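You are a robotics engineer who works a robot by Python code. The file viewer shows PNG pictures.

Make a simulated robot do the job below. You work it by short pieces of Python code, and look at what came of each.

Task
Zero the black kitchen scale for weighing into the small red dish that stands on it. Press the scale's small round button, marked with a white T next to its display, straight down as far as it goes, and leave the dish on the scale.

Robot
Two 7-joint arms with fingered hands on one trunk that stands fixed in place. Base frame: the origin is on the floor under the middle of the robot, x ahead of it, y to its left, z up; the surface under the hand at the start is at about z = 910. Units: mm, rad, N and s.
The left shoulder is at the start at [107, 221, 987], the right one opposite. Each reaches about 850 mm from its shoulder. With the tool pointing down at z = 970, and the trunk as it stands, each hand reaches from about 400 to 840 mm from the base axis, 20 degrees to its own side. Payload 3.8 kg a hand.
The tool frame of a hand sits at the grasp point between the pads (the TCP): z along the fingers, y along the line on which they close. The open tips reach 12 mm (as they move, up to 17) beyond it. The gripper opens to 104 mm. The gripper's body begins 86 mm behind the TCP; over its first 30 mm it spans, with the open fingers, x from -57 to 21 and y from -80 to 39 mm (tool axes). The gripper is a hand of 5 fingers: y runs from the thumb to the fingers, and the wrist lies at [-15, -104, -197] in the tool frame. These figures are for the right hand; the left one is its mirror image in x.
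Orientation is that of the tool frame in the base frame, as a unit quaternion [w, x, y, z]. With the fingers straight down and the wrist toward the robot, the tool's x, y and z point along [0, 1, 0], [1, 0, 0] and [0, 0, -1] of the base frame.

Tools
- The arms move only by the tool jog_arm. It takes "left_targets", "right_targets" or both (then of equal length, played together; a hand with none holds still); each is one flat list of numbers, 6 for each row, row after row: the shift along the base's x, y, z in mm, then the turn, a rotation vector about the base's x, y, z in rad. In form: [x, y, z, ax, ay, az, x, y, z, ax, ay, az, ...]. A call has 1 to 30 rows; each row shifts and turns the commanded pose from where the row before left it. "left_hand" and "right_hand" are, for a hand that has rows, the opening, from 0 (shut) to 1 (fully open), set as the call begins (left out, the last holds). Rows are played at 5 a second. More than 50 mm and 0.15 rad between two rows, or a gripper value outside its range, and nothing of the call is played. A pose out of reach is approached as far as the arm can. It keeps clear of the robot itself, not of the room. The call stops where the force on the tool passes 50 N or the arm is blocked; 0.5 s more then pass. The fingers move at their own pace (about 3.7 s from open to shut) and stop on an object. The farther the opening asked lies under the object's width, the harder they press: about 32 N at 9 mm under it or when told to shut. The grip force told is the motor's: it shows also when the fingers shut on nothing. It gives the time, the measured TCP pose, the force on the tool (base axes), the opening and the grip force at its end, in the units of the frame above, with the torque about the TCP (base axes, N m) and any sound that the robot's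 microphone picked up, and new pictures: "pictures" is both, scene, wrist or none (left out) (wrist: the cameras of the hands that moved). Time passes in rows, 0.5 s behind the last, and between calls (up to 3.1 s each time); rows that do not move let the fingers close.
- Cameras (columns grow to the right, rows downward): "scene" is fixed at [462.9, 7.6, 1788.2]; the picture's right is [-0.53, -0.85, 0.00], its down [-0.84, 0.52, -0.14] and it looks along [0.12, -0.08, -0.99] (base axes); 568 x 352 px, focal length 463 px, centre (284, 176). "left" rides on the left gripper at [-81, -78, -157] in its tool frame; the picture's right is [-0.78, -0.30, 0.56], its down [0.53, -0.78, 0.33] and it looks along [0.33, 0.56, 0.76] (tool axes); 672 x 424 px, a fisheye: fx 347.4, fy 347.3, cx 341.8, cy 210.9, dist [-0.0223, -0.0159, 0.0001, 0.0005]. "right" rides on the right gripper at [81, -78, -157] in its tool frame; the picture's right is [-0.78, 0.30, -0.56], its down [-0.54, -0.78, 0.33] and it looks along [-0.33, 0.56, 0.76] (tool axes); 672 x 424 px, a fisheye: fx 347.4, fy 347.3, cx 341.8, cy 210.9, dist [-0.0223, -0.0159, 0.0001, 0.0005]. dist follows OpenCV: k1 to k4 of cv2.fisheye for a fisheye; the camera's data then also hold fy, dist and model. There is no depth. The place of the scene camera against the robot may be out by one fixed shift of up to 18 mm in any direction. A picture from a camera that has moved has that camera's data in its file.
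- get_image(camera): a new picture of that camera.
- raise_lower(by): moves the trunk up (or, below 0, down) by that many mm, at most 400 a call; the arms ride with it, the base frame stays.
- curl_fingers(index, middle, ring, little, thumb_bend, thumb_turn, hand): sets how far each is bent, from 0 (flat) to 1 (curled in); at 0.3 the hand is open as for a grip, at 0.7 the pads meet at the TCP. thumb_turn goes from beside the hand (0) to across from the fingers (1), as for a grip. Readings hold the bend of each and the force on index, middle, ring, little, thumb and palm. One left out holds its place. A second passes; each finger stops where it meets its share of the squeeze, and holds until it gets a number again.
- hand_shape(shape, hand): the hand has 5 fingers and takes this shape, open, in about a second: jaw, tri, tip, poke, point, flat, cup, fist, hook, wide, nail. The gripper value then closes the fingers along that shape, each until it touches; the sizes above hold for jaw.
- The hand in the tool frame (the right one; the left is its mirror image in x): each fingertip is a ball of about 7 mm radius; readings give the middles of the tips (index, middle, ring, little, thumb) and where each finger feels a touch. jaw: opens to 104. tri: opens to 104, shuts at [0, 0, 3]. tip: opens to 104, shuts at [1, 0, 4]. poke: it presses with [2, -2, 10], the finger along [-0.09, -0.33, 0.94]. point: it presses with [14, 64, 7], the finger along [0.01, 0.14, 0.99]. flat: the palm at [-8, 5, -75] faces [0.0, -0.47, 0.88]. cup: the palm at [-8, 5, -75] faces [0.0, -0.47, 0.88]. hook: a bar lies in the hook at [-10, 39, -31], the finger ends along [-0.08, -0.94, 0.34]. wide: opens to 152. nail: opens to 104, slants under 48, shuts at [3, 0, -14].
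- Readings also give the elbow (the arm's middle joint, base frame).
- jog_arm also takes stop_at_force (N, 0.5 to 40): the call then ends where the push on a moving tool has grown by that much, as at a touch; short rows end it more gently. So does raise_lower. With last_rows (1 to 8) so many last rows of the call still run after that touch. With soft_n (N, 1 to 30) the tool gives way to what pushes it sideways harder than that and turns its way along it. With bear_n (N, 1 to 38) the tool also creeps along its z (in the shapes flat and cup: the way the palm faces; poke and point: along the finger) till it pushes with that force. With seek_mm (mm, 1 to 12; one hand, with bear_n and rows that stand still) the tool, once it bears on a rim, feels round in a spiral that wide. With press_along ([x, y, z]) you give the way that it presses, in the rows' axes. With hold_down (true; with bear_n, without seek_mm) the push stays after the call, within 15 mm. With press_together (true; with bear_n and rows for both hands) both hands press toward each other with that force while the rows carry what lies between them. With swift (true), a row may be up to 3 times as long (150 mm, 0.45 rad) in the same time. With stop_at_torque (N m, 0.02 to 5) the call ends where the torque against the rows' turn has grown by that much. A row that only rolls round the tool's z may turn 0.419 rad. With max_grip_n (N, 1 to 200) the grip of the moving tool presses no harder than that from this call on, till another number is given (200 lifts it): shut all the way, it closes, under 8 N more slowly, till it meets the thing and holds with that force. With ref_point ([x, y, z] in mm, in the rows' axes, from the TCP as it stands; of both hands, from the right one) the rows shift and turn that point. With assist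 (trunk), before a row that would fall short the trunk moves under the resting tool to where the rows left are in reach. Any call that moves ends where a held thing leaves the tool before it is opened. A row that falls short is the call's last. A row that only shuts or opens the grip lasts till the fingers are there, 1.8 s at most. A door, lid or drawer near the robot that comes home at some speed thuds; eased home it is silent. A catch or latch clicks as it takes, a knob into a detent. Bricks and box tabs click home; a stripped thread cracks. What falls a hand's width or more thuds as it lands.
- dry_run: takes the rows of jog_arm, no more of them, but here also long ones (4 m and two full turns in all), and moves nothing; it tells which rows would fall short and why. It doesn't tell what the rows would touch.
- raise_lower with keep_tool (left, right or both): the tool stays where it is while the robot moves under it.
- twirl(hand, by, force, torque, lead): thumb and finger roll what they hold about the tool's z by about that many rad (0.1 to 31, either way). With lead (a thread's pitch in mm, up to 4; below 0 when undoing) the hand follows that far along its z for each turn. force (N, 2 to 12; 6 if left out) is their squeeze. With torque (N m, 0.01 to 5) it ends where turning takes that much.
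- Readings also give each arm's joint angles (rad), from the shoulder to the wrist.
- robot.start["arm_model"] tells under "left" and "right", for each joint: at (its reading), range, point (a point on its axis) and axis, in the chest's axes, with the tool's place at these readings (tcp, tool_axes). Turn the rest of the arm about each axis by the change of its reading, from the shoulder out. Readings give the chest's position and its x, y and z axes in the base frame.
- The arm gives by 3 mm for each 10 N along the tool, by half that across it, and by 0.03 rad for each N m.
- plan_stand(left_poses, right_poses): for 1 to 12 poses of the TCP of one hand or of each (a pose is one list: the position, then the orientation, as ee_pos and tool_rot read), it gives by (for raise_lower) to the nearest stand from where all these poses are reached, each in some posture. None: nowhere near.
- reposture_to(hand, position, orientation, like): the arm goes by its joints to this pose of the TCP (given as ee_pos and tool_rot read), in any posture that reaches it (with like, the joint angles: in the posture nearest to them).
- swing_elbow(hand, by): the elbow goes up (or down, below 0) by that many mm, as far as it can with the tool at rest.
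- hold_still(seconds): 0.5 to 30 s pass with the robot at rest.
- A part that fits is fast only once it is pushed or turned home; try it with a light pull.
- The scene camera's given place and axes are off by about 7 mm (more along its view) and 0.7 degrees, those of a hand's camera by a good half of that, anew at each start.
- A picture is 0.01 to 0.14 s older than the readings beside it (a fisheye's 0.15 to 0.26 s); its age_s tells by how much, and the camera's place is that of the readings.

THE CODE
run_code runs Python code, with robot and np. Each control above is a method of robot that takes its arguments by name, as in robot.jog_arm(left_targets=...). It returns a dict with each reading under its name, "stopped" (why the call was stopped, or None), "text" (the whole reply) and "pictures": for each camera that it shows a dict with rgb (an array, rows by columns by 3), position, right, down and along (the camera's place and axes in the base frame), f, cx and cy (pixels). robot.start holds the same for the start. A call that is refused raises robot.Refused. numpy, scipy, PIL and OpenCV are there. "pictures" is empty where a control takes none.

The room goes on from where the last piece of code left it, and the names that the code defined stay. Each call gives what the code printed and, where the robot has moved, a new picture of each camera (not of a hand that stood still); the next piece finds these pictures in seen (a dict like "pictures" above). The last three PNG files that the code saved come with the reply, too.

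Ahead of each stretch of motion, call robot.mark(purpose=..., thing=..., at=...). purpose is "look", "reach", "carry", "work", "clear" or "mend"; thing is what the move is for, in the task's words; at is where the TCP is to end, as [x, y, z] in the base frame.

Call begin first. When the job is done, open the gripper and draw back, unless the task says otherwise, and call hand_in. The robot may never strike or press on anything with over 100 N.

Request:
begin()

```text
The code runs in /workdir/runs/start0.
time: 0.0
left_ee_pos: [465.5, 191.6, 1199.3]
left_tool_rot: [0.0, 0.707, 0.707, -0.001]
left_ft_force: [0.0, -0.2, 0.1]
left_moment: [-0.02, -0.01, -0.01]
left_opening: 103.7
left_finger_force: 0.1
left_shape: jaw
left_bend: [0.3, 0.3, 0.3, 0.3, 0.3, 0.97]
left_finger forces: [0.0, 0.0, 0.1, 0.0, 0.0, 0.1]
left_fingertips: [[-5.0, 57.9, 2.5], [10.4, 59.3, 3.6], [28.1, 60.2, 0.0], [42.9, 56.9, -19.1], [-0.3, -58.3, 1.5]]
left_joint angles: [2.665, 0.766, -1.197, 1.564, 1.646, -2.011, 0.829]
left_elbow: [267.2, 403.0, 1151.8]
right_ee_pos: [480.1, -220.4, 1140.9]
right_tool_rot: [0.0, 0.707, 0.707, 0.0]
right_ft_force: [0.2, -0.6, 0.1]
right_moment: [0.02, -0.01, 0.0]
right_opening: 103.3
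right_finger_force: 0.1
right_shape: jaw
right_bend: [0.3, 0.3, 0.3, 0.3, 0.3, 0.97]
right_finger forces: [0.0, 0.1, 0.0, 0.0, 0.0, 0.0]
right_fingertips: [[6.0, 57.1, 3.0], [-10.8, 59.0, 3.9], [-27.4, 59.1, 0.2], [-42.9, 57.1, -18.9], [-0.3, -59.8, 2.7]]
right_joint angles: [2.396, 0.895, -1.009, 1.758, -1.602, 2.011, -2.318]
right_elbow: [281.8, -433.2, 1093.0]
trunk travel left (down, up): [-89.0, 368.0]
chest position: [69.7, -0.0, 999.7]
chest axes: [[0.9388, 0.0004, -0.3444], [-0.0004, 1.0, 0.0], [0.3444, 0.0001, 0.9388]]
at 0 s; pictures: scene, right, left
```

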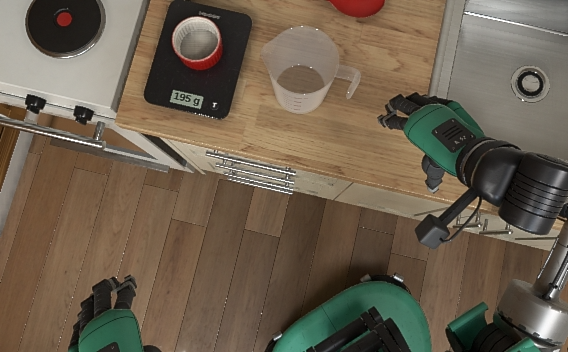

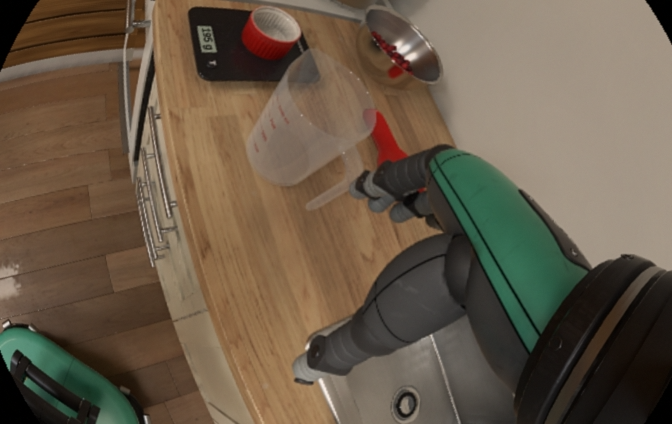

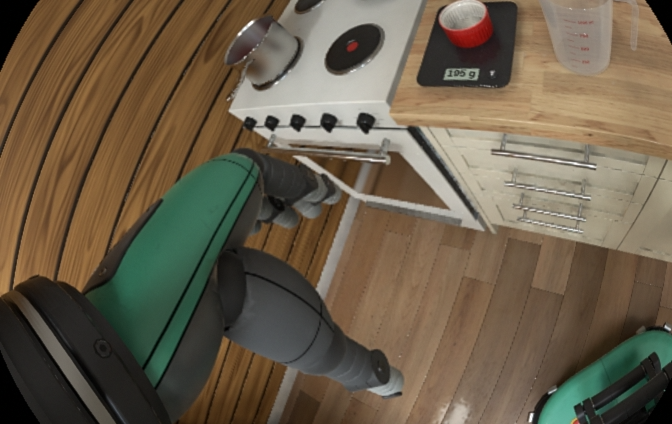

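```python
from PIL import Image
import cv2
S=robot.start
print(S.keys())
P=S['pictures']
for k,v in P.items():
    print(k,{a:b for a,b in v.items() if a!='rgb'})
def crop(p,box,s,name):
    im=Image.fromarray(np.asarray(p['rgb']).astype(np.uint8)).crop(box)
    im=im.resize((im.width*s,im.height*s),Image.BICUBIC); im.save(name)
crop(P['scene'],(135,0,275,130),7,'a.png')
crop(P['left'],(405,0,535,100),8,'b.png')
crop(P['right'],(175,0,325,100),7,'c.png')
print(S['arm_model'])
```

```text
dict_keys(['stopped', 'text', 'time', 'left_ee_pos', 'left_tool_rot', 'left_ft_force', 'left_moment', 'left_opening', 'left_finger_force', 'left_shape', 'left_bend', 'left_finger forces', 'left_fingertips', 'left_joint angles', 'left_elbow', 'right_ee_pos', 'right_tool_rot', 'right_ft_force', 'right_moment', 'right_opening', 'right_finger_force', 'right_shape', 'right_bend', 'right_finger forces', 'right_fingertips', 'right_joint angles', 'right_elbow', 'trunk travel left (down, up)', 'chest position', 'chest axes', 'pictures', 'arm_model'])
scene {'position': array([ 462.9,    7.6, 1788.2]), 'right': array([-0.5268, -0.85  ,  0.    ]), 'down': array([-0.8411,  0.5213, -0.144 ]), 'along': array([ 0.1224, -0.0759, -0.9896]), 'f': 463.3, 'cx': 284.0, 'cy': 176.0, 'age_s': 0.086}
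right {'position': array([ 401.3, -137.9, 1298.6]), 'right': array([ 0.297 , -0.7752,  0.5575]), 'down': array([-0.7761, -0.5361, -0.3321]), 'along': array([ 0.5564, -0.334 , -0.7608]), 'f': 347.4, 'cx': 341.8, 'cy': 210.9, 'fy': 347.3, 'dist': array([-0.0223, -0.0159,  0.0001,  0.0005]), 'model': 'fisheye', 'age_s': 0.181}
left {'position': array([ 388.4,  109.8, 1355.4]), 'right': array([-0.2976, -0.7764, -0.5556]), 'down': array([-0.7766,  0.5353, -0.3323]), 'along': array([ 0.5554,  0.3326, -0.7621]), 'f': 347.4, 'cx': 341.8, 'cy': 210.9, 'fy': 347.3, 'dist': array([-0.0223, -0.0159,  0.0001,  0.0005]), 'model': 'fisheye', 'age_s': 0.253}
{'left': {'at': [2.66512, 0.76655, -1.19782, 1.56451, 1.64602, -2.0101, 0.82868], 'range': [[-1.15192, 2.96706], [-0.40143, 2.56563], [-2.56563, 2.56563], [0.03491, 2.51327], [-2.86234, 2.86234], [-2.00713, 2.00713], [-3.00197, 3.00197]], 'point': [[39.6, 152.1, 0.2], [39.6, 221.1, 0.2], [68.5, 281.9, 56.2], [135.2, 403.8, 209.0], [142.3, 354.6, 306.0], [136.5, 205.9, 472.2], [182.7, 205.9, 442.4]], 'axis': [[0.0, -1.0, 0.0], [-0.8887, 0.0, 0.4584], [-0.3302, -0.6937, -0.6401], [0.9435, -0.2625, -0.2022], [0.0257, 0.6663, -0.7452], [-0.4003, -0.6762, -0.6184], [-0.84, 0.001, 0.5426]], 'slides': [False, False, False, False, False, False, False], 'tcp': [302.5, 190.7, 323.0], 'tool_axes': [[0.0006, 1.0, -0.0009], [0.9389, -0.0002, 0.3443], [0.3443, -0.0011, -0.9389]]}, 'right': {'at': [2.39581, 0.89553, -1.00793, 1.75702, -1.60239, 2.00992, -2.31797], 'range': [[-1.15192, 2.96706], [-0.40143, 2.56563], [-2.56563, 2.56563], [0.03491, 2.51327], [-2.86234, 2.86234], [-2.00713, 2.00713], [-3.00197, 3.00197]], 'point': [[39.6, -152.1, 0.2], [39.6, -221.1, 0.2], [76.7, -289.5, 40.4], [165.1, -433.4, 159.3], [175.2, -383.5, 255.8], [169.9, -235.4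, 422.4], [216.1, -235.3, 392.6]], 'axis': [[0.0, -1.0, 0.0], [0.7347, 0.0, -0.6783], [0.424, -0.7805, 0.4593], [-0.9039, -0.3336, 0.2677], [-0.0238, 0.6641, 0.7473], [-0.3983, 0.6793, -0.6164], [0.8401, 0.0003, -0.5425]], 'slides': [False, False, False, False, False, False, False], 'tcp': [335.9, -220.3, 273.2], 'tool_axes': [[-0.0004, 1.0, -0.0001], [0.9388, 0.0004, 0.3444], [0.3444, 0.0001, -0.9388]]}}
at 0 s; pictures: a.png, b.png, c.png
```

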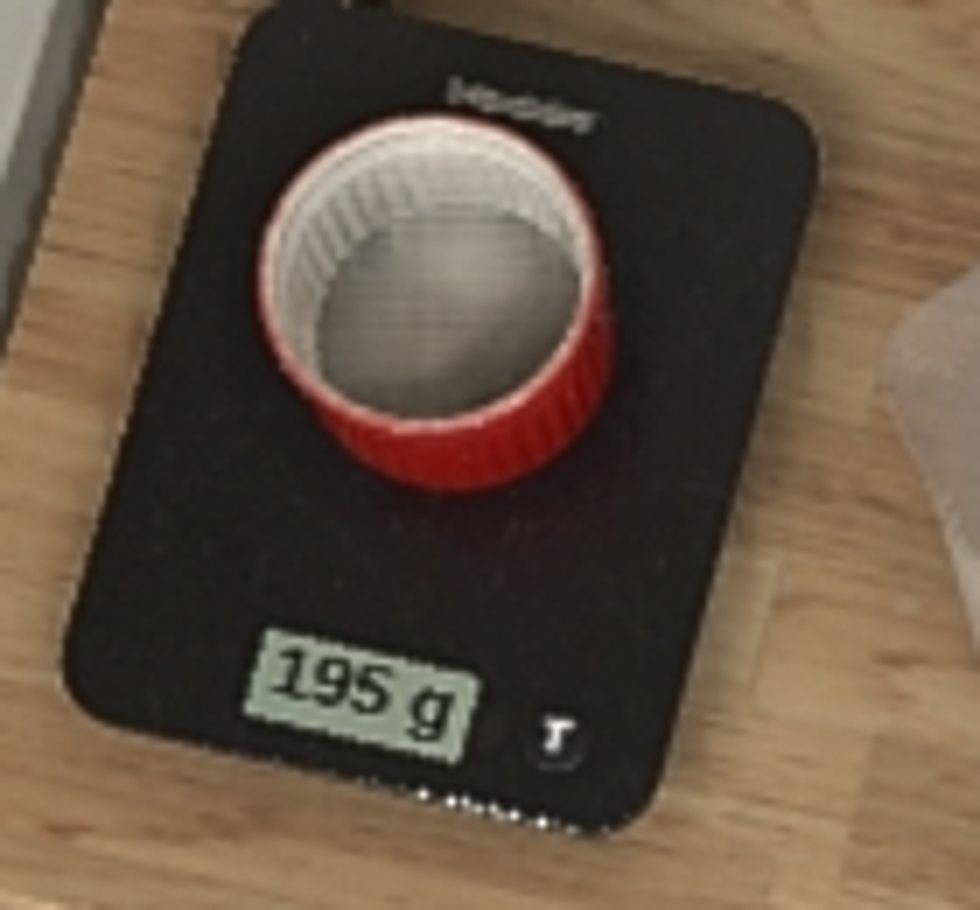

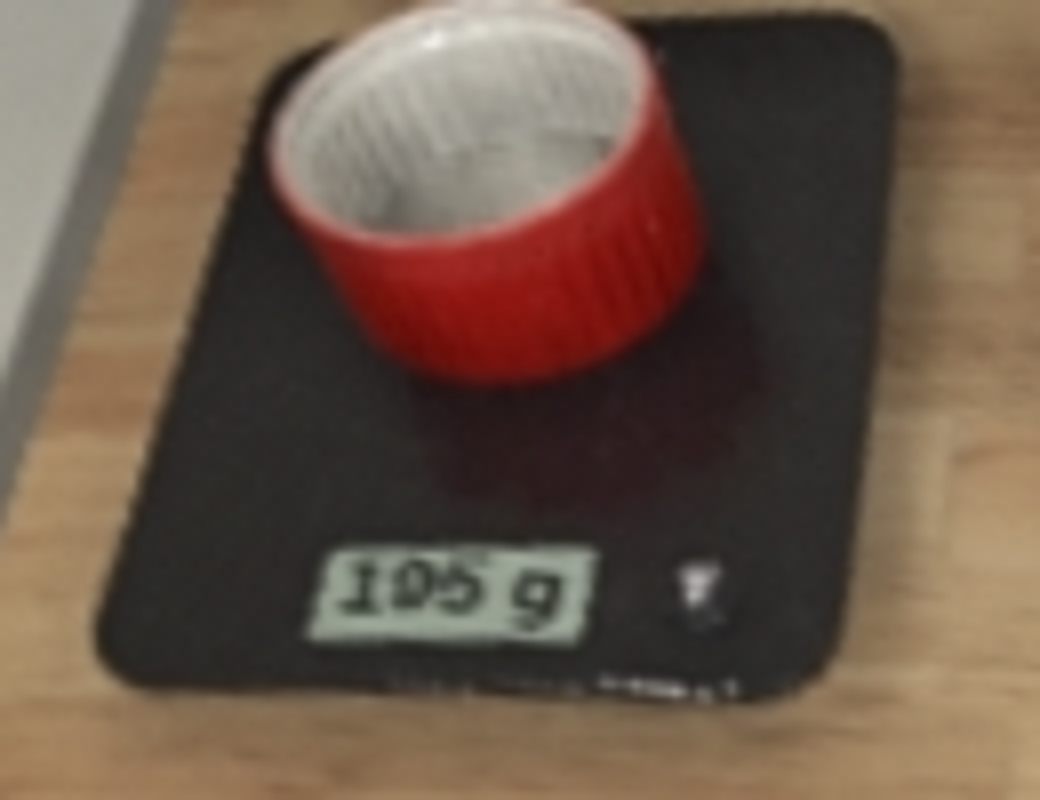

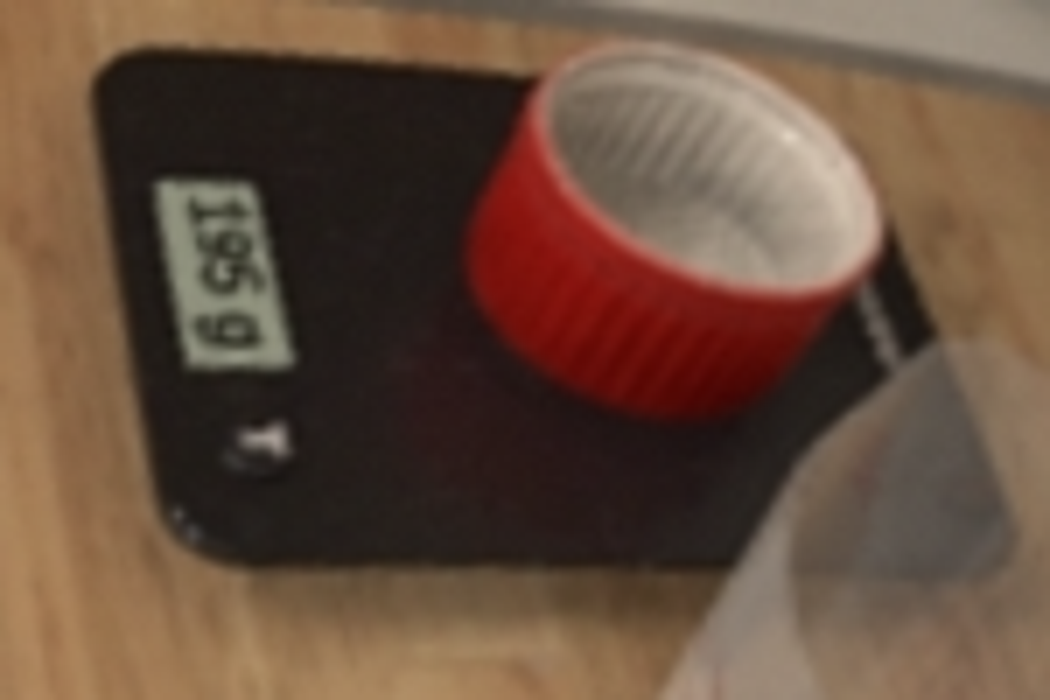

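```python
def ray(p,u,v):
    if p.get('model')=='fisheye':
        K=np.array([[p['f'],0,p['cx']],[0,p['fy'],p['cy']],[0,0,1.]])
        x,y=cv2.fisheye.undistortPoints(np.array([[[u,v]]],float),K,np.array(p['dist'],float))[0,0]
    else:
        x,y=(u-p['cx'])/p['f'],(v-p['cy'])/p['f']
    d=x*p['right']+y*p['down']+p['along']
    return np.array(p['position'],float),d/np.linalg.norm(d)
def proj(p,X):
    d=np.array(X,float)-p['position']; c=np.array([d@p['right'],d@p['down'],d@p['along']])
    if p.get('model')=='fisheye':
        r=np.hypot(c[0],c[1]); th=np.arctan2(r,c[2]); k=p['dist']
        td=th*(1+k[0]*th**2+k[1]*th**4+k[2]*th**6+k[3]*th**8)
        return np.array([p['cx']+p['f']*td*c[0]/r,p['cy']+p['fy']*td*c[1]/r])
    return np.array([p['cx']+p['f']*c[0]/c[2],p['cy']+p['f']*c[1]/c[2]])
def tri(rs):
    A=np.zeros((3,3));b=np.zeros(3)
    for o,d in rs:
        M=np.eye(3)-np.outer(d,d);A+=M;b+=M@o
    X=np.linalg.solve(A,b)
    return X,[round(float(np.linalg.norm(np.cross(X-o,d))),1) for o,d in rs]
def onz(r,z):
    o,d=r; return o+d*(z-o[2])/d[2]
sc=lambda x,y:ray(P['scene'],135+x/7-.5,y/7-.5)
le=lambda x,y:ray(P['left'],405+x/8-.5,y/8-.5)
ri=lambda x,y:ray(P['right'],175+x/7-.5,y/7-.5)
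for n,rs in dict(T=[sc(556,735),le(697,585),ri(263,440)],
   dTL=[sc(265,628),le(330,548),ri(252,182)],dTR=[sc(481,677),le(597,548),ri(296,366)],
   dBR=[sc(461,765),le(580,642),ri(187,367)],dBL=[sc(244,714),le(306,638),ri(155,181)]).items():
    print(n,tri(rs),tri(rs[1:]), [onz(r,930).round(1) for r in rs])
print('dish rim',tri([sc(432,272),le(465,120),ri(705,168)]))
print('jug rim', tri([ray(P['scene'],304,60),ray(P['right'],330,98)]))
print('jug bottom', onz(ray(P['scene'],300,89),912),onz(ray(P['right'],280,150),912))
for z in (1040,1060,1080):print('jug spout',onz(ray(P['scene'],261,51),z), onz(ray(P['scene'],300,95),z))
for c in [(60,700),(640,850),(835,120),(255,-10)]: print(onz(sc(*c),930))
```

```text
T (array([753.00083515, -24.7932198 , 935.10609176]), [8.3, 6.5, 1.9]) (array([745.62813571, -28.82626118, 941.55053878]), [0.4, 0.4]) [array([757.3, -17.1, 930. ]), array([755. , -32.5, 930. ]), array([757.4, -25.3, 930. ])]
dTL (array([822.57576539,  27.24460129, 931.57746775]), [8.5, 7.2, 1.4]) (array([812.21568462,  22.08032207, 939.68864484]), [0.0, 0.0]) [array([825.7,  35.5, 930. ]), array([822.1,  20. , 930. ]), array([823.3,  26.4, 930. ])]
dTR (array([779.11971779, -16.10783418, 932.10225869]), [8.5, 6.7, 2.0]) (array([771.2380056 , -20.43199897, 938.71837182]), [0.6, 0.6]) [array([782.3,  -7.9, 930. ]), array([778.4, -22.9, 930. ]), array([781.1, -17.5, 930. ])]
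dBR (array([761.10721717,   1.2793602 , 931.5112545 ]), [8.3, 6.5, 2.0]) (array([754.11450523,  -3.22693354, 937.71134697]), [0.7, 0.7]) [array([763.7,   9.3, 930. ]), array([759.9,  -5.1, 930. ]), array([ 7.626e+02, -3.000e-01,  9.300e+02])]
dBL (array([805.73158781,  44.41952415, 930.19365194]), [8.2, 6.6, 1.7]) (array([797.59128308,  39.14704805, 936.95329924]), [0.3, 0.3]) [array([807.4,  52.5, 930. ]), array([804. ,  38.1, 930. ]), array([805.7,  42.6, 930. ])]
dish rim (array([864.34390462, -58.98402727, 975.75633645]), [7.6, 7.0, 1.2])
jug rim (array([ 704.15169451, -183.11389227, 1047.63377042]), [1.8, 1.8])
jug bottom [ 701.53176392 -177.32013528  912.        ] [ 710.30081765 -184.51456843  912.        ]
jug spout [ 758.39068584 -129.60736116 1040.        ] [ 657.82655305 -144.76314264 1040.        ]
jug spout [ 750.49197732 -125.9396958  1060.        ] [ 652.61600632 -140.69035081 1060.        ]
jug spout [ 742.5932688  -122.27203044 1080.        ] [ 647.4054596  -136.61755897 1080.        ]
[837.45533974  93.41769412 930.        ]
[717.41732665 -20.04306204 930.        ]
[ 870.11411924 -174.77573115  930.        ]
[990.13943277 -55.46325164 930.        ]
at 0 s; pictures: none, as the robot has not moved
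```

```python
from scipy.spatial.transform import Rotation as Rot
def Rq(q): return Rot.from_quat([q[1],q[2],q[3],q[0]])
def qR(R): x,y,z,w=R.as_quat(); return [w,x,y,z]
R0=Rq(S['left_tool_rot']); p0=np.array(S['left_ee_pos'])
fd=np.array([0.09,-0.33,0.94]); fd/=np.linalg.norm(fd); pp=np.array([-2,-2,10.])
a=R0.apply(fd); ax=np.cross(a,[0,0,-1]); Rt=Rot.from_rotvec(ax/np.linalg.norm(ax)*np.arcsin(np.linalg.norm(ax)))
B=np.array([747,-28,939.])
def path(p0,R0,p1,R1,n,zlag=False):
    rv=(R1*R0.inv()).as_rotvec(); t=np.linspace(0,1,n+1); s=t*t*(3-2*t)
    pts=p0+np.outer(s,p1-p0)
    if zlag: pts[:,2]=p0[2]+(p1[2]-p0[2])*s**1.6
    return np.hstack([np.diff(pts,axis=0),np.outer(np.diff(s),rv)])
for yaw in (-20,-30,-40):
    R1=Rot.from_euler('z',yaw,degrees=True)*Rt*R0
    p1=B+[0,0,70]-R1.apply(pp)
    rows=path(p0,R0,p1,R1,14,True)
    print(yaw,p1.round(1),'cam',(p1-[0,0,70]+R1.apply([-81,-78,-157])).round(),'wrist',(p1-[0,0,70]+R1.apply([15,-104,-197])).round(),np.linalg.norm(rows[:,:3],axis=1).max())
    r=robot.dry_run(left_targets=rows.ravel().tolist()+[0,0,-40,0,0,0,0,0,-40,0,0,0]); print(r['text'])
```

```text
-20 [ 746.7  -24.8 1018.9] cam [ 605.  -45. 1078.] wrist [ 604.   60. 1098.] 43.46320788177267
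every row is in reach
left fingertips at the last pose, as now bent (base frame): [[797.0, -50.0, 956.0], [804.0, -34.0, 954.0], [810.0, -18.0, 956.0], [807.0, 0.0, 972.0], [694.0, -8.0, 918.0]]
-30 [ 747.3  -24.8 1018.9] cam [ 604.  -20. 1078.] wrist [ 622.   84. 1098.] 43.50435022612438
every row is in reach
left fingertips at the last pose, as now bent (base frame): [[793.0, -58.0, 956.0], [803.0, -44.0, 954.0], [811.0, -29.0, 956.0], [812.0, -10.0, 972.0], [699.0, 1.0, 918.0]]
-40 [ 747.8  -24.9 1018.9] cam [ 607.    5. 1078.] wrist [ 643.  104. 1098.] 43.55044953776937
every row is in reach
left fingertips at the last pose, as now bent (base frame): [[787.0, -66.0, 956.0], [799.0, -54.0, 954.0], [810.0, -41.0, 956.0], [813.0, -22.0, 972.0], [705.0, 9.0, 918.0]]
at 0 s; pictures: scene
```

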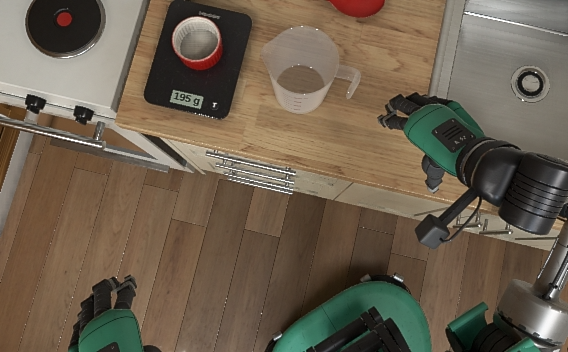

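```python
R1=Rot.from_euler('z',-30,degrees=True)*Rt*R0
p1=B+[0,0,70]-R1.apply(pp)
robot.mark(purpose="reach",thing="the scale's round T button",at=p1.tolist())
r=robot.hand_shape(shape='poke',hand='left'); print(r['left_fingertips'],r['left_bend'])
rows=path(np.array(r['left_ee_pos']),Rq(r['left_tool_rot']),p1,R1,14,True)
r=robot.jog_arm(left_targets=rows.ravel().tolist()); print(r['text'])
```

```text
[[0.4, 11.4, 5.8], [8.2, -2.7, -45.2], [24.7, -6.8, -51.7], [37.7, -7.7, -57.2], [-36.4, 38.5, -30.9]] [0.61, 0.91, 0.93, 0.93, 0.0, 0.07]
time: 5.5
left_ee_pos: [746.6, -26.4, 1019.5]
left_tool_rot: [0.168, 0.853, 0.491, 0.045]
left_ft_force: [0.1, -0.1, 0.2]
left_moment: [0.01, -0.01, 0.02]
left_opening: 0.3
left_finger_force: 0.1
left_shape: poke
left_bend: [0.71, 0.93, 0.95, 0.96, 1.0, 1.0]
left_finger forces: [0.0, 0.1, 0.1, 0.0, 0.0, 0.0]
left_fingertips: [[-2.5, 0.9, 2.6], [8.2, -3.9, -47.5], [24.7, -7.3, -55.7], [37.0, -9.6, -62.2], [-6.0, -2.2, -41.1]]
left_joint angles: [2.1, 0.304, -1.283, 1.086, 1.361, -0.983, 0.335]
left_elbow: [385.0, 280.4, 1046.6]
right_ee_pos: [480.4, -220.6, 1140.5]
right_tool_rot: [0.0, 0.707, 0.707, 0.0]
right_ft_force: [0.0, -0.5, 0.2]
right_moment: [0.0, 0.02, 0.02]
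right_opening: 103.3
right_finger_force: 0.0
right_shape: jaw
right_bend: [0.3, 0.3, 0.3, 0.3, 0.3, 0.97]
right_finger forces: [0.1, 0.1, 0.0, 0.0, 0.1, 0.1]
right_fingertips: [[6.0, 57.1, 3.0], [-10.8, 59.0, 3.9], [-27.4, 59.1, 0.2], [-42.9, 57.1, -18.9], [-0.3, -59.8, 2.7]]
right_joint angles: [2.391, 0.897, -1.009, 1.759, -1.602, 2.007, -2.318]
right_elbow: [278.4, -434.7, 1095.6]
left joints allow a turn about the tool's z of: [0.698, -1.396]
trunk travel left (down, up): [-89.0, 368.0]
chest position: [69.9, -0.6, 1000.2]
chest axes: [[0.9393, 0.0, -0.343], [0.0, 1.0, 0.0], [0.343, 0.0, 0.9393]]
at 5 s; pictures: scene, left
```

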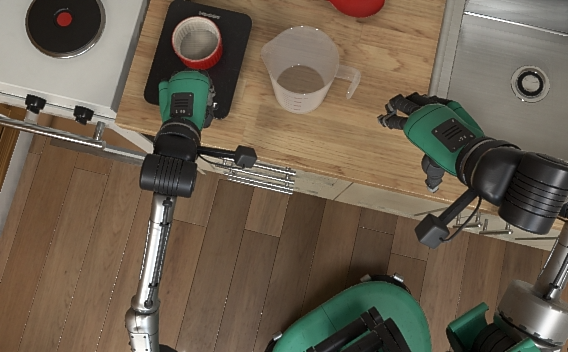

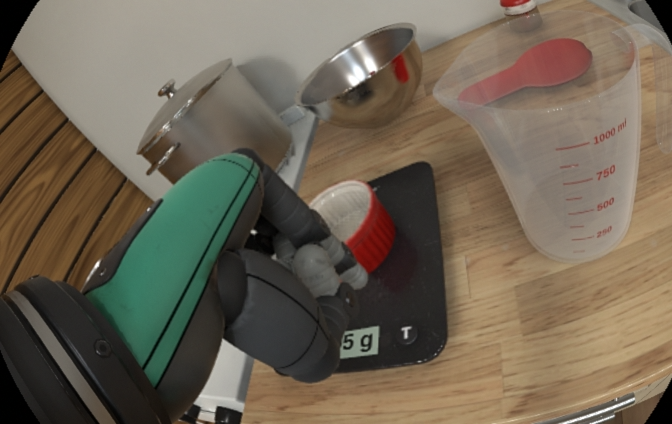

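```python
L1=robot.get_image(camera='left')['pictures']['left']; Rr1=robot.get_image(camera='right')['pictures']['right']
r1=r
pc=np.array(r['left_ee_pos']);Rc=Rq(r['left_tool_rot'])
tip=pc+Rc.apply(r['left_fingertips'][0]); print('tip',tip,'press',pc+Rc.apply(pp))
print(proj(L1,tip),proj(L1,B),proj(Rr1,tip),proj(Rr1,B))
def cropm(p,box,s,name,pts=()):
    im=Image.fromarray(np.asarray(p['rgb']).astype(np.uint8)).crop(box)
    im=np.array(im.resize((im.width*s,im.height*s),Image.BICUBIC))
    im=(255*(im/255.)**0.7).astype(np.uint8)
    for X in pts:
        u=(proj(p,X)+.5-box[:2])*s; cv2.circle(im,(int(u[0]),int(u[1])),3,(0,255,255),-1)
    Image.fromarray(im).save(name)
cropm(L1,(320,245,450,375),8,'a.png',[tip,B])
cropm(Rr1,(170,0,300,100),8,'b.png',[tip,B])
```

```text
tip [ 746.6870879   -29.57987174 1017.5762455 ] press [ 746.34668523  -29.61246242 1009.61992324]
[350.16205162 271.49464891] [407.28172755 327.38053403] [231.02046476  24.10176743] [211.35760477  62.75507004]
at 5 s; pictures: a.png, b.png
```

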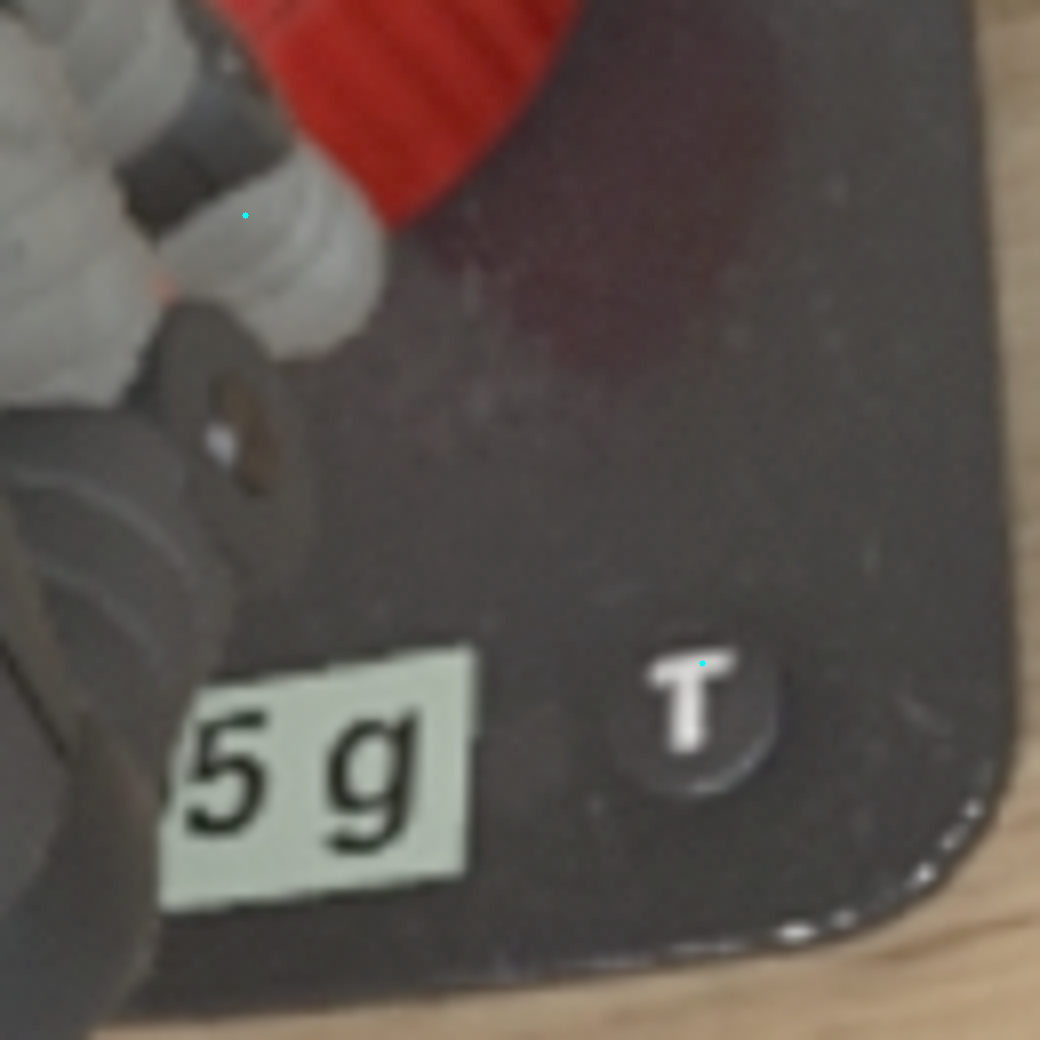

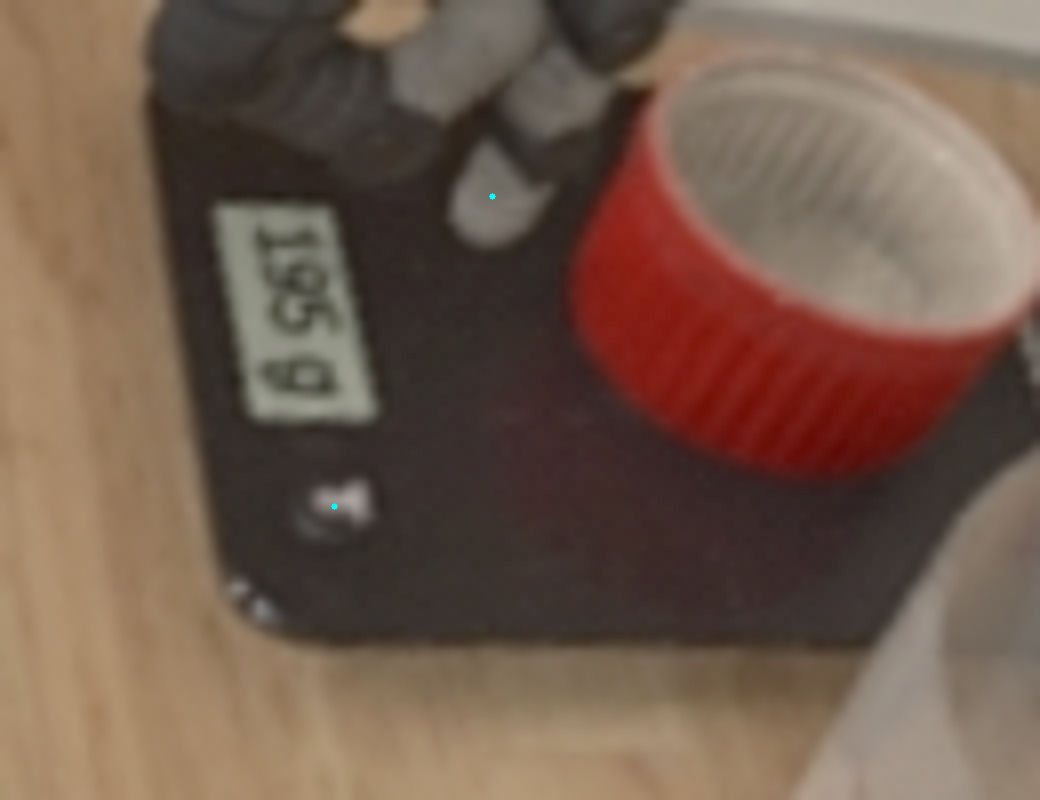

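```python
from scipy.optimize import least_squares
def px(x0,y0,s): return lambda x,y:np.array([x0+x/s-.5,y0+y/s-.5])
s0=px(135,0,7);l0=px(405,0,8);q0=px(175,0,7);l1=px(320,245,8);q1=px(170,0,8)
obs=[]
def add(cam,p,f,d,sig=0.7):
    for k,v in d.items(): obs.append((cam,p,k,f(*v),sig))
add('s',P['scene'],s0,dict(T=(556,736),TL=(265,628),TR=(481,677),BR=(461,765),BL=(244,714)))
add('l',P['left'],l0,dict(T=(696,587),TL=(330,548),TR=(597,548),BR=(580,642),BL=(306,638)))
add('r',P['right'],q0,dict(T=(262,440),TL=(252,182),TR=(296,366),BR=(187,367),BL=(155,181)))
add('l',L1,l1,dict(T=(688,703),TR=(476,645),BR=(465,873)),0.5)
add('r',Rr1,q1,dict(T=(340,502),TL=(329,206),TR=(379,417),BR=(252,418),BL=(213,205)))
known={'tip1':tip}
add('l',L1,l1,dict(tip1=(285,258)),1.5); add('r',Rr1,q1,dict(tip1=(488,208)),0.8)
names=['T','TL','TR','BR','BL']
def adj(p,e):
    M=np.array([p['right'],p['down'],p['along']]).T; M2=M@Rot.from_rotvec(e[3:]).as_matrix()
    q=dict(p); q.update(position=p['position']+M@e[:3],right=M2[:,0],down=M2[:,1],along=M2[:,2]); return q
def solve():
    def res(x):
        E=dict(s=x[:6],l=x[6:12],r=x[12:18]); X=dict(zip(names,x[18:].reshape(-1,3))); X.update(known)
        o=[(proj(adj(p,E[c]),X[k])-u)/s for c,p,k,u,s in obs]
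        o+=[E['s']/([12]*3+[.01]*3),E['l']/([3]*3+[.005]*3),E['r']/([3]*3+[.005]*3)]
        o+=[np.array([X[k][2]-X['TL'][2] for k in names[2:]])/.3]
        return np.concatenate(o)
    x0=np.concatenate([np.zeros(18),np.tile(B,5)])
    so=least_squares(res,x0,x_scale='jac'); C=np.linalg.inv(so.jac.T@so.jac)
    np.set_printoptions(suppress=True,precision=3)
    print(so.cost,so.x[:18].reshape(3,6),so.x[18:].reshape(-1,3),np.sqrt(np.diag(C))[18:21],sep='\n'); return so.x
x=solve()
```

```text
4.491358620243931
[[ 4.633 -2.588  3.808  0.001  0.004  0.001]
 [-1.69  -2.696  5.011 -0.002 -0.004 -0.   ]
 [ 0.194 -1.017 -0.574  0.001 -0.002  0.002]]
[[752.948 -25.252 936.607]
 [821.087  26.21  934.393]
 [778.237 -16.668 934.385]
 [760.477   0.222 934.389]
 [803.285  43.102 934.387]]
[3.507 0.829 4.279]
at 5 s; pictures: none, as the robot has not moved
```

```python
B=x[18:21].copy()
d=B+[0,0,18]-(pc+Rc.apply(pp)); print(d)
robot.mark(purpose="reach",thing="the scale's round T button",at=(pc+d).tolist())
rows=path(pc,Rc,pc+d,Rc,5)
r=robot.jog_arm(left_targets=rows.ravel().tolist())
for k in ['stopped','left_ee_pos','left_tool_rot','left_ft_force','left_fingertips']: print(k,r[k])
g=robot.get_image(camera='left');L2=g['pictures']['left']; Rr2=robot.get_image(camera='right')['pictures']['right']
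print(g['text'][:400])
pc=np.array(g.get('left_ee_pos',r['left_ee_pos']));Rc=Rq(g.get('left_tool_rot',r['left_tool_rot']))
tip2=pc+Rc.apply(r['left_fingertips'][0]); print(tip2)
cropm(adj(L2,x[6:12]),(320,235,420,335),10,'a.png',[tip2,B])
cropm(adj(Rr2,x[12:18]),(180,20,250,90),14,'b.png',[tip2,B])
```

```text
[  6.601   4.36  -55.013]
stopped None
left_ee_pos [754.4, -22.1, 963.8]
left_tool_rot [0.168, 0.853, 0.491, 0.045]
left_ft_force [0.4, 0.6, 0.4]
left_fingertips [[-2.5, 0.9, 2.6], [8.2, -3.9, -47.5], [24.7, -7.3, -55.7], [37.0, -9.6, -62.2], [-6.0, -2.2, -41.1]]
taken
[754.487 -25.28  961.876]
at 7 s; pictures: scene, left, a.png, b.png
```

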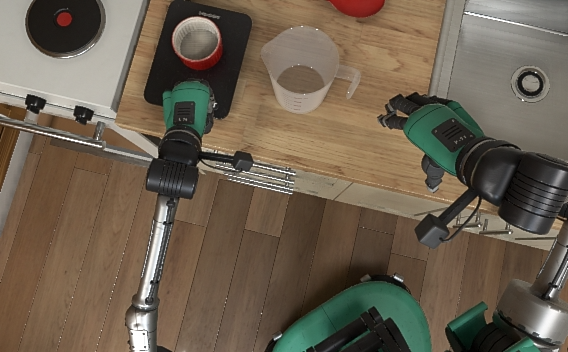

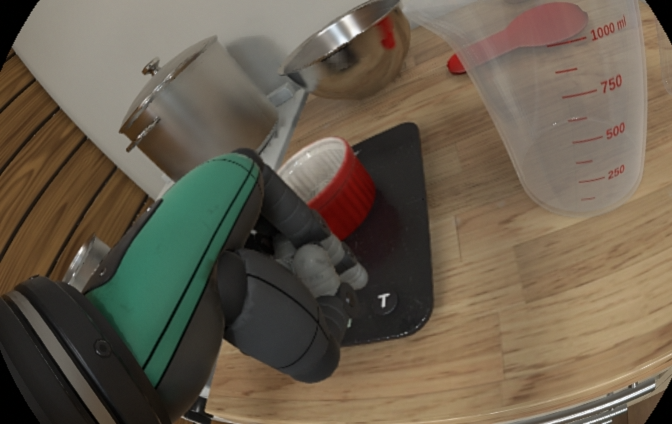

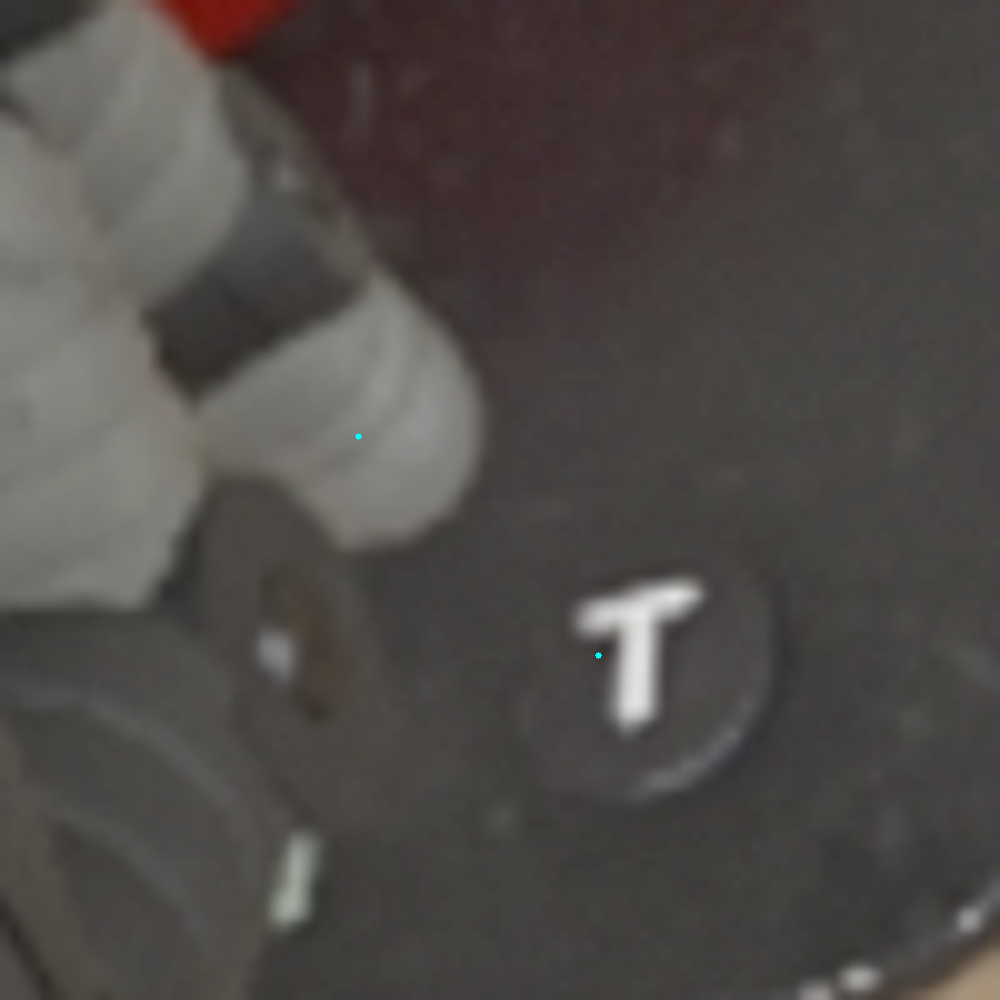

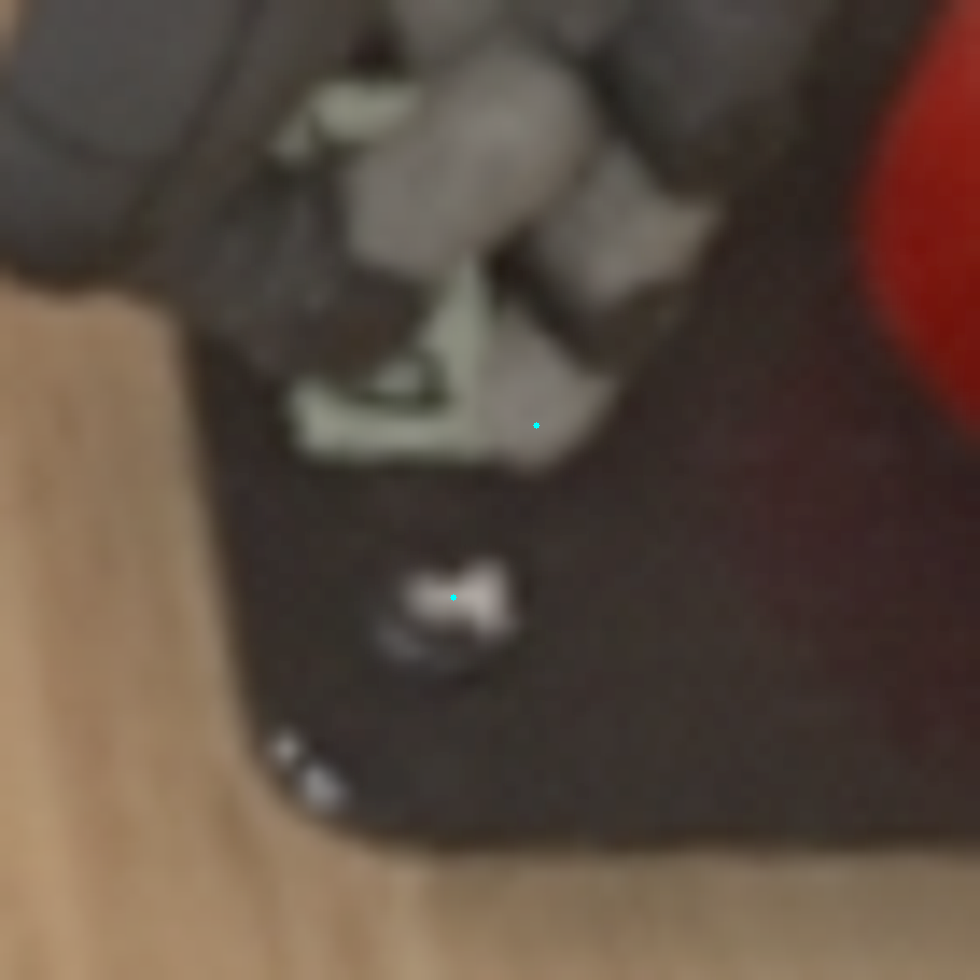

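```python
l2=px(320,235,10);q2=px(180,20,14)
print('cam vs tcp',Rq(r1['left_tool_rot']).inv().apply(L1['position']-r1['left_ee_pos']),Rc.inv().apply(L2['position']-pc),R0.inv().apply(P['left']['position']-p0))
print(L1['position'],L2['position'],seen['left']['position'],L1['along'],L2['along'],Rr1['position'],Rr2['position'])
known['tip2']=tip2
obs=[(c,p,k,u,(1.2 if (p is L1 and k!='tip1') else s)) for c,p,k,u,s in obs]
add('l',L2,l2,dict(T=(637,657),BR=(303,918)),1.0); add('r',Rr2,q2,dict(T=(458,598),tip2=(533,405)),0.8)
x=solve(); B2=x[18:21]
# direct relative measure: shift each ray so that the seen fingertip lies at tip2
rs=[]
for p,ut,ub in [(adj(L2,x[6:12]),l2(358,425),l2(638,658)),(adj(Rr2,x[12:18]),q2(533,405),q2(456,598))]:
    o,d=ray(p,*ut); off=tip2-(o+d*((tip2-o)@d)); o2,d2=ray(p,*ub); rs.append((o2+off,d2))
    print([onz(rs[-1],z).round(1) for z in (930,933,936,939)])
print(tri(rs))
print('diam',np.linalg.norm(onz(ray(L2,*l2(520,720)),935)-onz(ray(L2,*l2(765,600)),935)))
```

```text
cam vs tcp [ -80.613  -78.084 -156.731] [ -80.632  -77.464 -157.15 ] [ -82.021  -77.321 -155.875]
[ 603.   -21.2 1148. ] [ 611.2  -17.1 1092.9] [ 611.2  -17.1 1092.9] [ 0.814 -0.157 -0.56 ] [ 0.813 -0.157 -0.56 ] [ 401.6 -138.1 1298.3] [ 401.7 -138.1 1298.3]
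9.171251640377951
[[ 4.972 -2.853  2.759  0.001  0.004 -0.   ]
 [-2.602 -2.881  5.328 -0.004 -0.001 -0.001]
 [ 0.464 -0.268 -1.02  -0.    -0.     0.001]]
[[754.497 -25.977 933.304]
 [823.038  25.95  931.307]
 [780.452 -17.132 931.304]
 [761.962  -0.255 931.298]
 [805.113  42.944 931.303]]
[2.981 0.777 3.304]
[array([755.5, -26.5, 930. ]), array([752.9, -26.3, 933. ]), array([750.4, -26.2, 936. ]), array([747.8, -26. , 939. ])]
[array([757.4, -25.6, 930. ]), array([754.5, -26.5, 933. ]), array([751.6, -27.4, 936. ]), array([748.7, -28.3, 939. ])]
(array([753.567, -26.491, 933.145]), [0.6, 0.6])
diam 16.822494281297402
at 7 s; pictures: none, as the robot has not moved
```

```python
robot.mark(purpose="work",thing="the scale's round T button",at=(pc+[-1,-1,-24]).tolist())
rows=[[-.5,-.5,-4,0,0,0],[-.5,-.5,-4,0,0,0],[0,0,-3,0,0,0],[0,0,-3,0,0,0],[0,0,-2,0,0,0]]+[[0,0,-1.2,0,0,0]]*13
r=robot.jog_arm(left_targets=np.ravel(rows).tolist(),stop_at_force=6); print(r['text'])
L3=robot.get_image(camera='left')['pictures']['left']; Rr3=robot.get_image(camera='right')['pictures']['right']
cropm(L3,(320,235,420,335),10,'a.png')
cropm(Rr3,(180,20,250,90),14,'b.png')
```

```text
time: 10.7
left_ee_pos: [751.6, -23.0, 936.9]
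left_tool_rot: [0.171, 0.853, 0.491, 0.045]
left_ft_force: [-0.1, 0.0, 6.0]
left_moment: [-0.04, -0.05, -0.01]
left_opening: 0.3
left_finger_force: 0.2
left_shape: poke
left_bend: [0.71, 0.93, 0.95, 0.96, 1.0, 1.0]
left_finger forces: [5.9, 0.0, 0.1, 0.0, 0.0, 0.0]
left_fingertips: [[-2.5, 0.9, 2.6], [8.2, -3.9, -47.5], [24.7, -7.3, -55.7], [37.0, -9.6, -62.2], [-6.0, -2.2, -41.1]]
left_touch: [[-0.8, 3.5, 10.2], -, -, -, -]
left_joint angles: [1.977, 0.38, -1.351, 1.208, 1.279, -0.85, 0.403]
left_elbow: [388.0, 301.7, 1008.0]
right_ee_pos: [479.6, -220.5, 1140.8]
right_tool_rot: [0.0, 0.706, 0.708, 0.0]
right_ft_force: [-0.1, 0.3, 0.8]
right_moment: [0.0, -0.03, 0.06]
right_opening: 103.3
right_finger_force: 0.0
right_shape: jaw
right_bend: [0.3, 0.3, 0.3, 0.3, 0.3, 0.97]
right_finger forces: [0.0, 0.1, 0.0, 0.0, 0.0, 0.1]
right_fingertips: [[6.0, 57.1, 3.0], [-10.8, 59.0, 3.9], [-27.4, 59.1, 0.2], [-42.9, 57.1, -18.9], [-0.3, -59.8, 2.7]]
right_joint angles: [2.398, 0.894, -1.007, 1.754, -1.602, 2.011, -2.32]
right_elbow: [283.8, -432.5, 1090.9]
left joints allow a turn about the tool's z of: [0.873, -1.571]
trunk travel left (down, up): [-89.0, 368.0]
chest position: [68.4, -0.5, 1000.2]
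chest axes: [[0.9386, 0.0, -0.3449], [0.0, 1.0, 0.0], [0.3449, 0.0001, 0.9386]]
heard: click
at 11 s; pictures: scene, left, a.png, b.png
```

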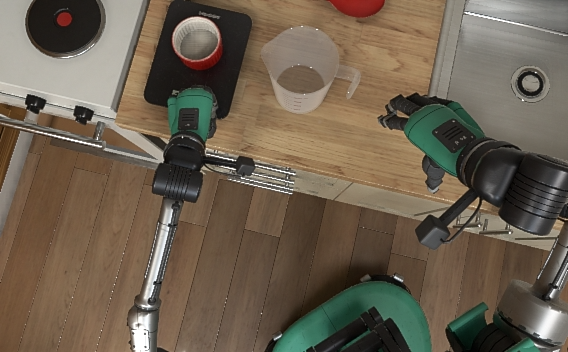

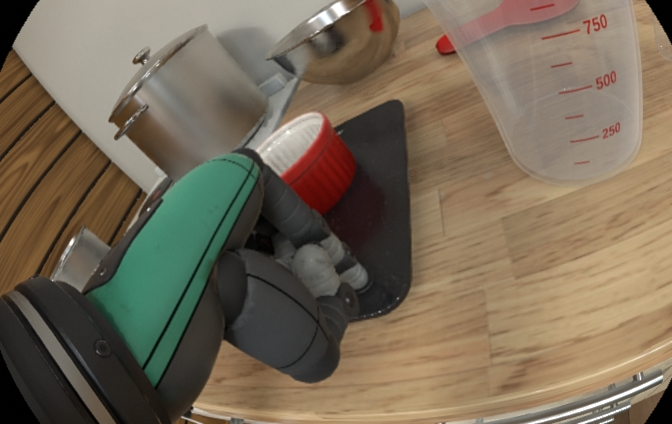

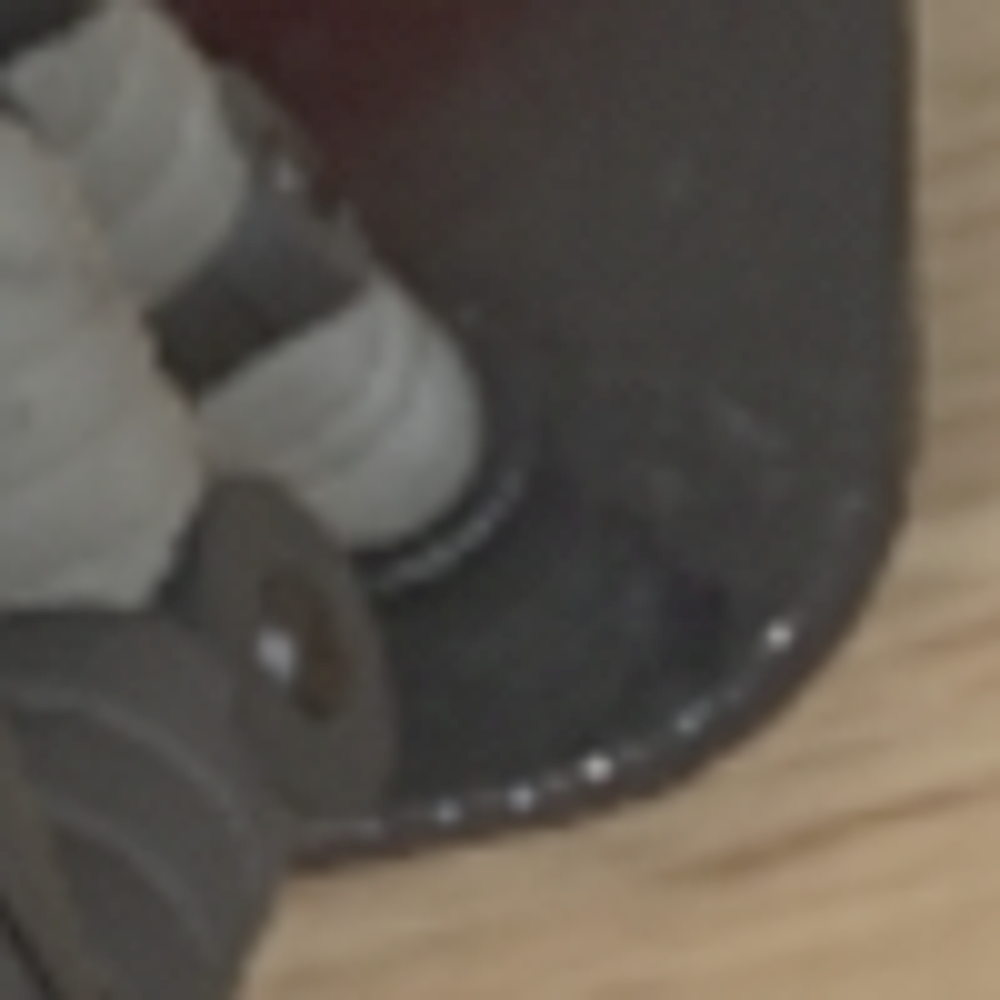

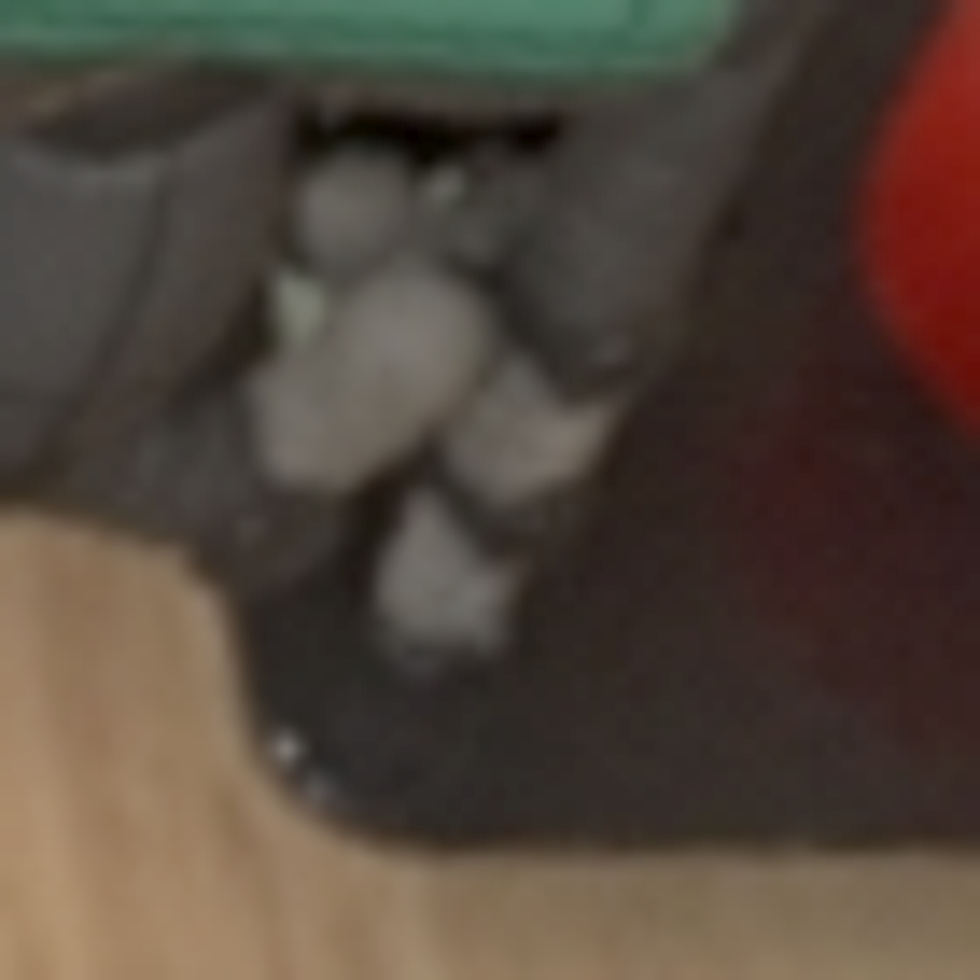

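```python
print(r['stopped'])
r=robot.jog_arm(left_targets=[0,0,-0.8,0,0,0, 0,0,-0.7,0,0,0],stop_at_force=6)
for k in ['stopped','left_ee_pos','left_ft_force','left_finger forces','left_fingertips']: print(k,r[k])
print(r['text'][-80:])
```

```text
None
stopped None
left_ee_pos [751.5, -22.9, 937.0]
left_ft_force [-0.6, 1.8, 9.2]
left_finger forces [8.8, 0.0, 0.1, 0.0, 0.0, 0.1]
left_fingertips [[-2.2, 1.7, 3.6], [8.2, -3.9, -47.5], [24.7, -7.3, -55.7], [37.0, -9.6, -62.2], [-6.0, -2.2, -41.1]]
st axes: [[0.9387, 0.0, -0.3447], [0.0, 1.0, -0.0001], [0.3447, 0.0001, 0.9387]]
at 12 s; pictures: scene
```

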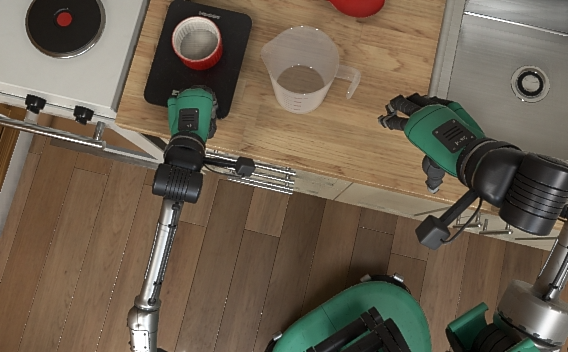

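```python
rows=np.array([[0,0,6],[0,0,14],[-5,4,24],[-16,13,30],[-27,22,28],[-32,27,20],[-30,25,13],[-21,18,7],[-9,8,3]],float)
robot.mark(purpose="clear",thing="the scale's round T button",at=(np.array(r['left_ee_pos'])+rows.sum(0)).tolist())
r=robot.jog_arm(left_targets=np.hstack([rows,np.zeros_like(rows)]).ravel().tolist())
for k in ['stopped','left_ee_pos','left_ft_force']: print(k,r[k])
print(r['text'][-60:])
crop(robot.get_image(camera='scene')['pictures']['scene'],(135,0,275,130),7,'a.png')
crop(robot.get_image(camera='right')['pictures']['right'],(175,0,325,100),7,'b.png')
```

```text
stopped None
left_ee_pos [613.1, 95.9, 1077.9]
left_ft_force [0.3, -0.3, -0.8]
9391, 0.0, -0.3438], [0.0, 1.0, 0.0], [0.3438, 0.0, 0.9391]]
at 14 s; pictures: scene, left, a.png, b.png
```

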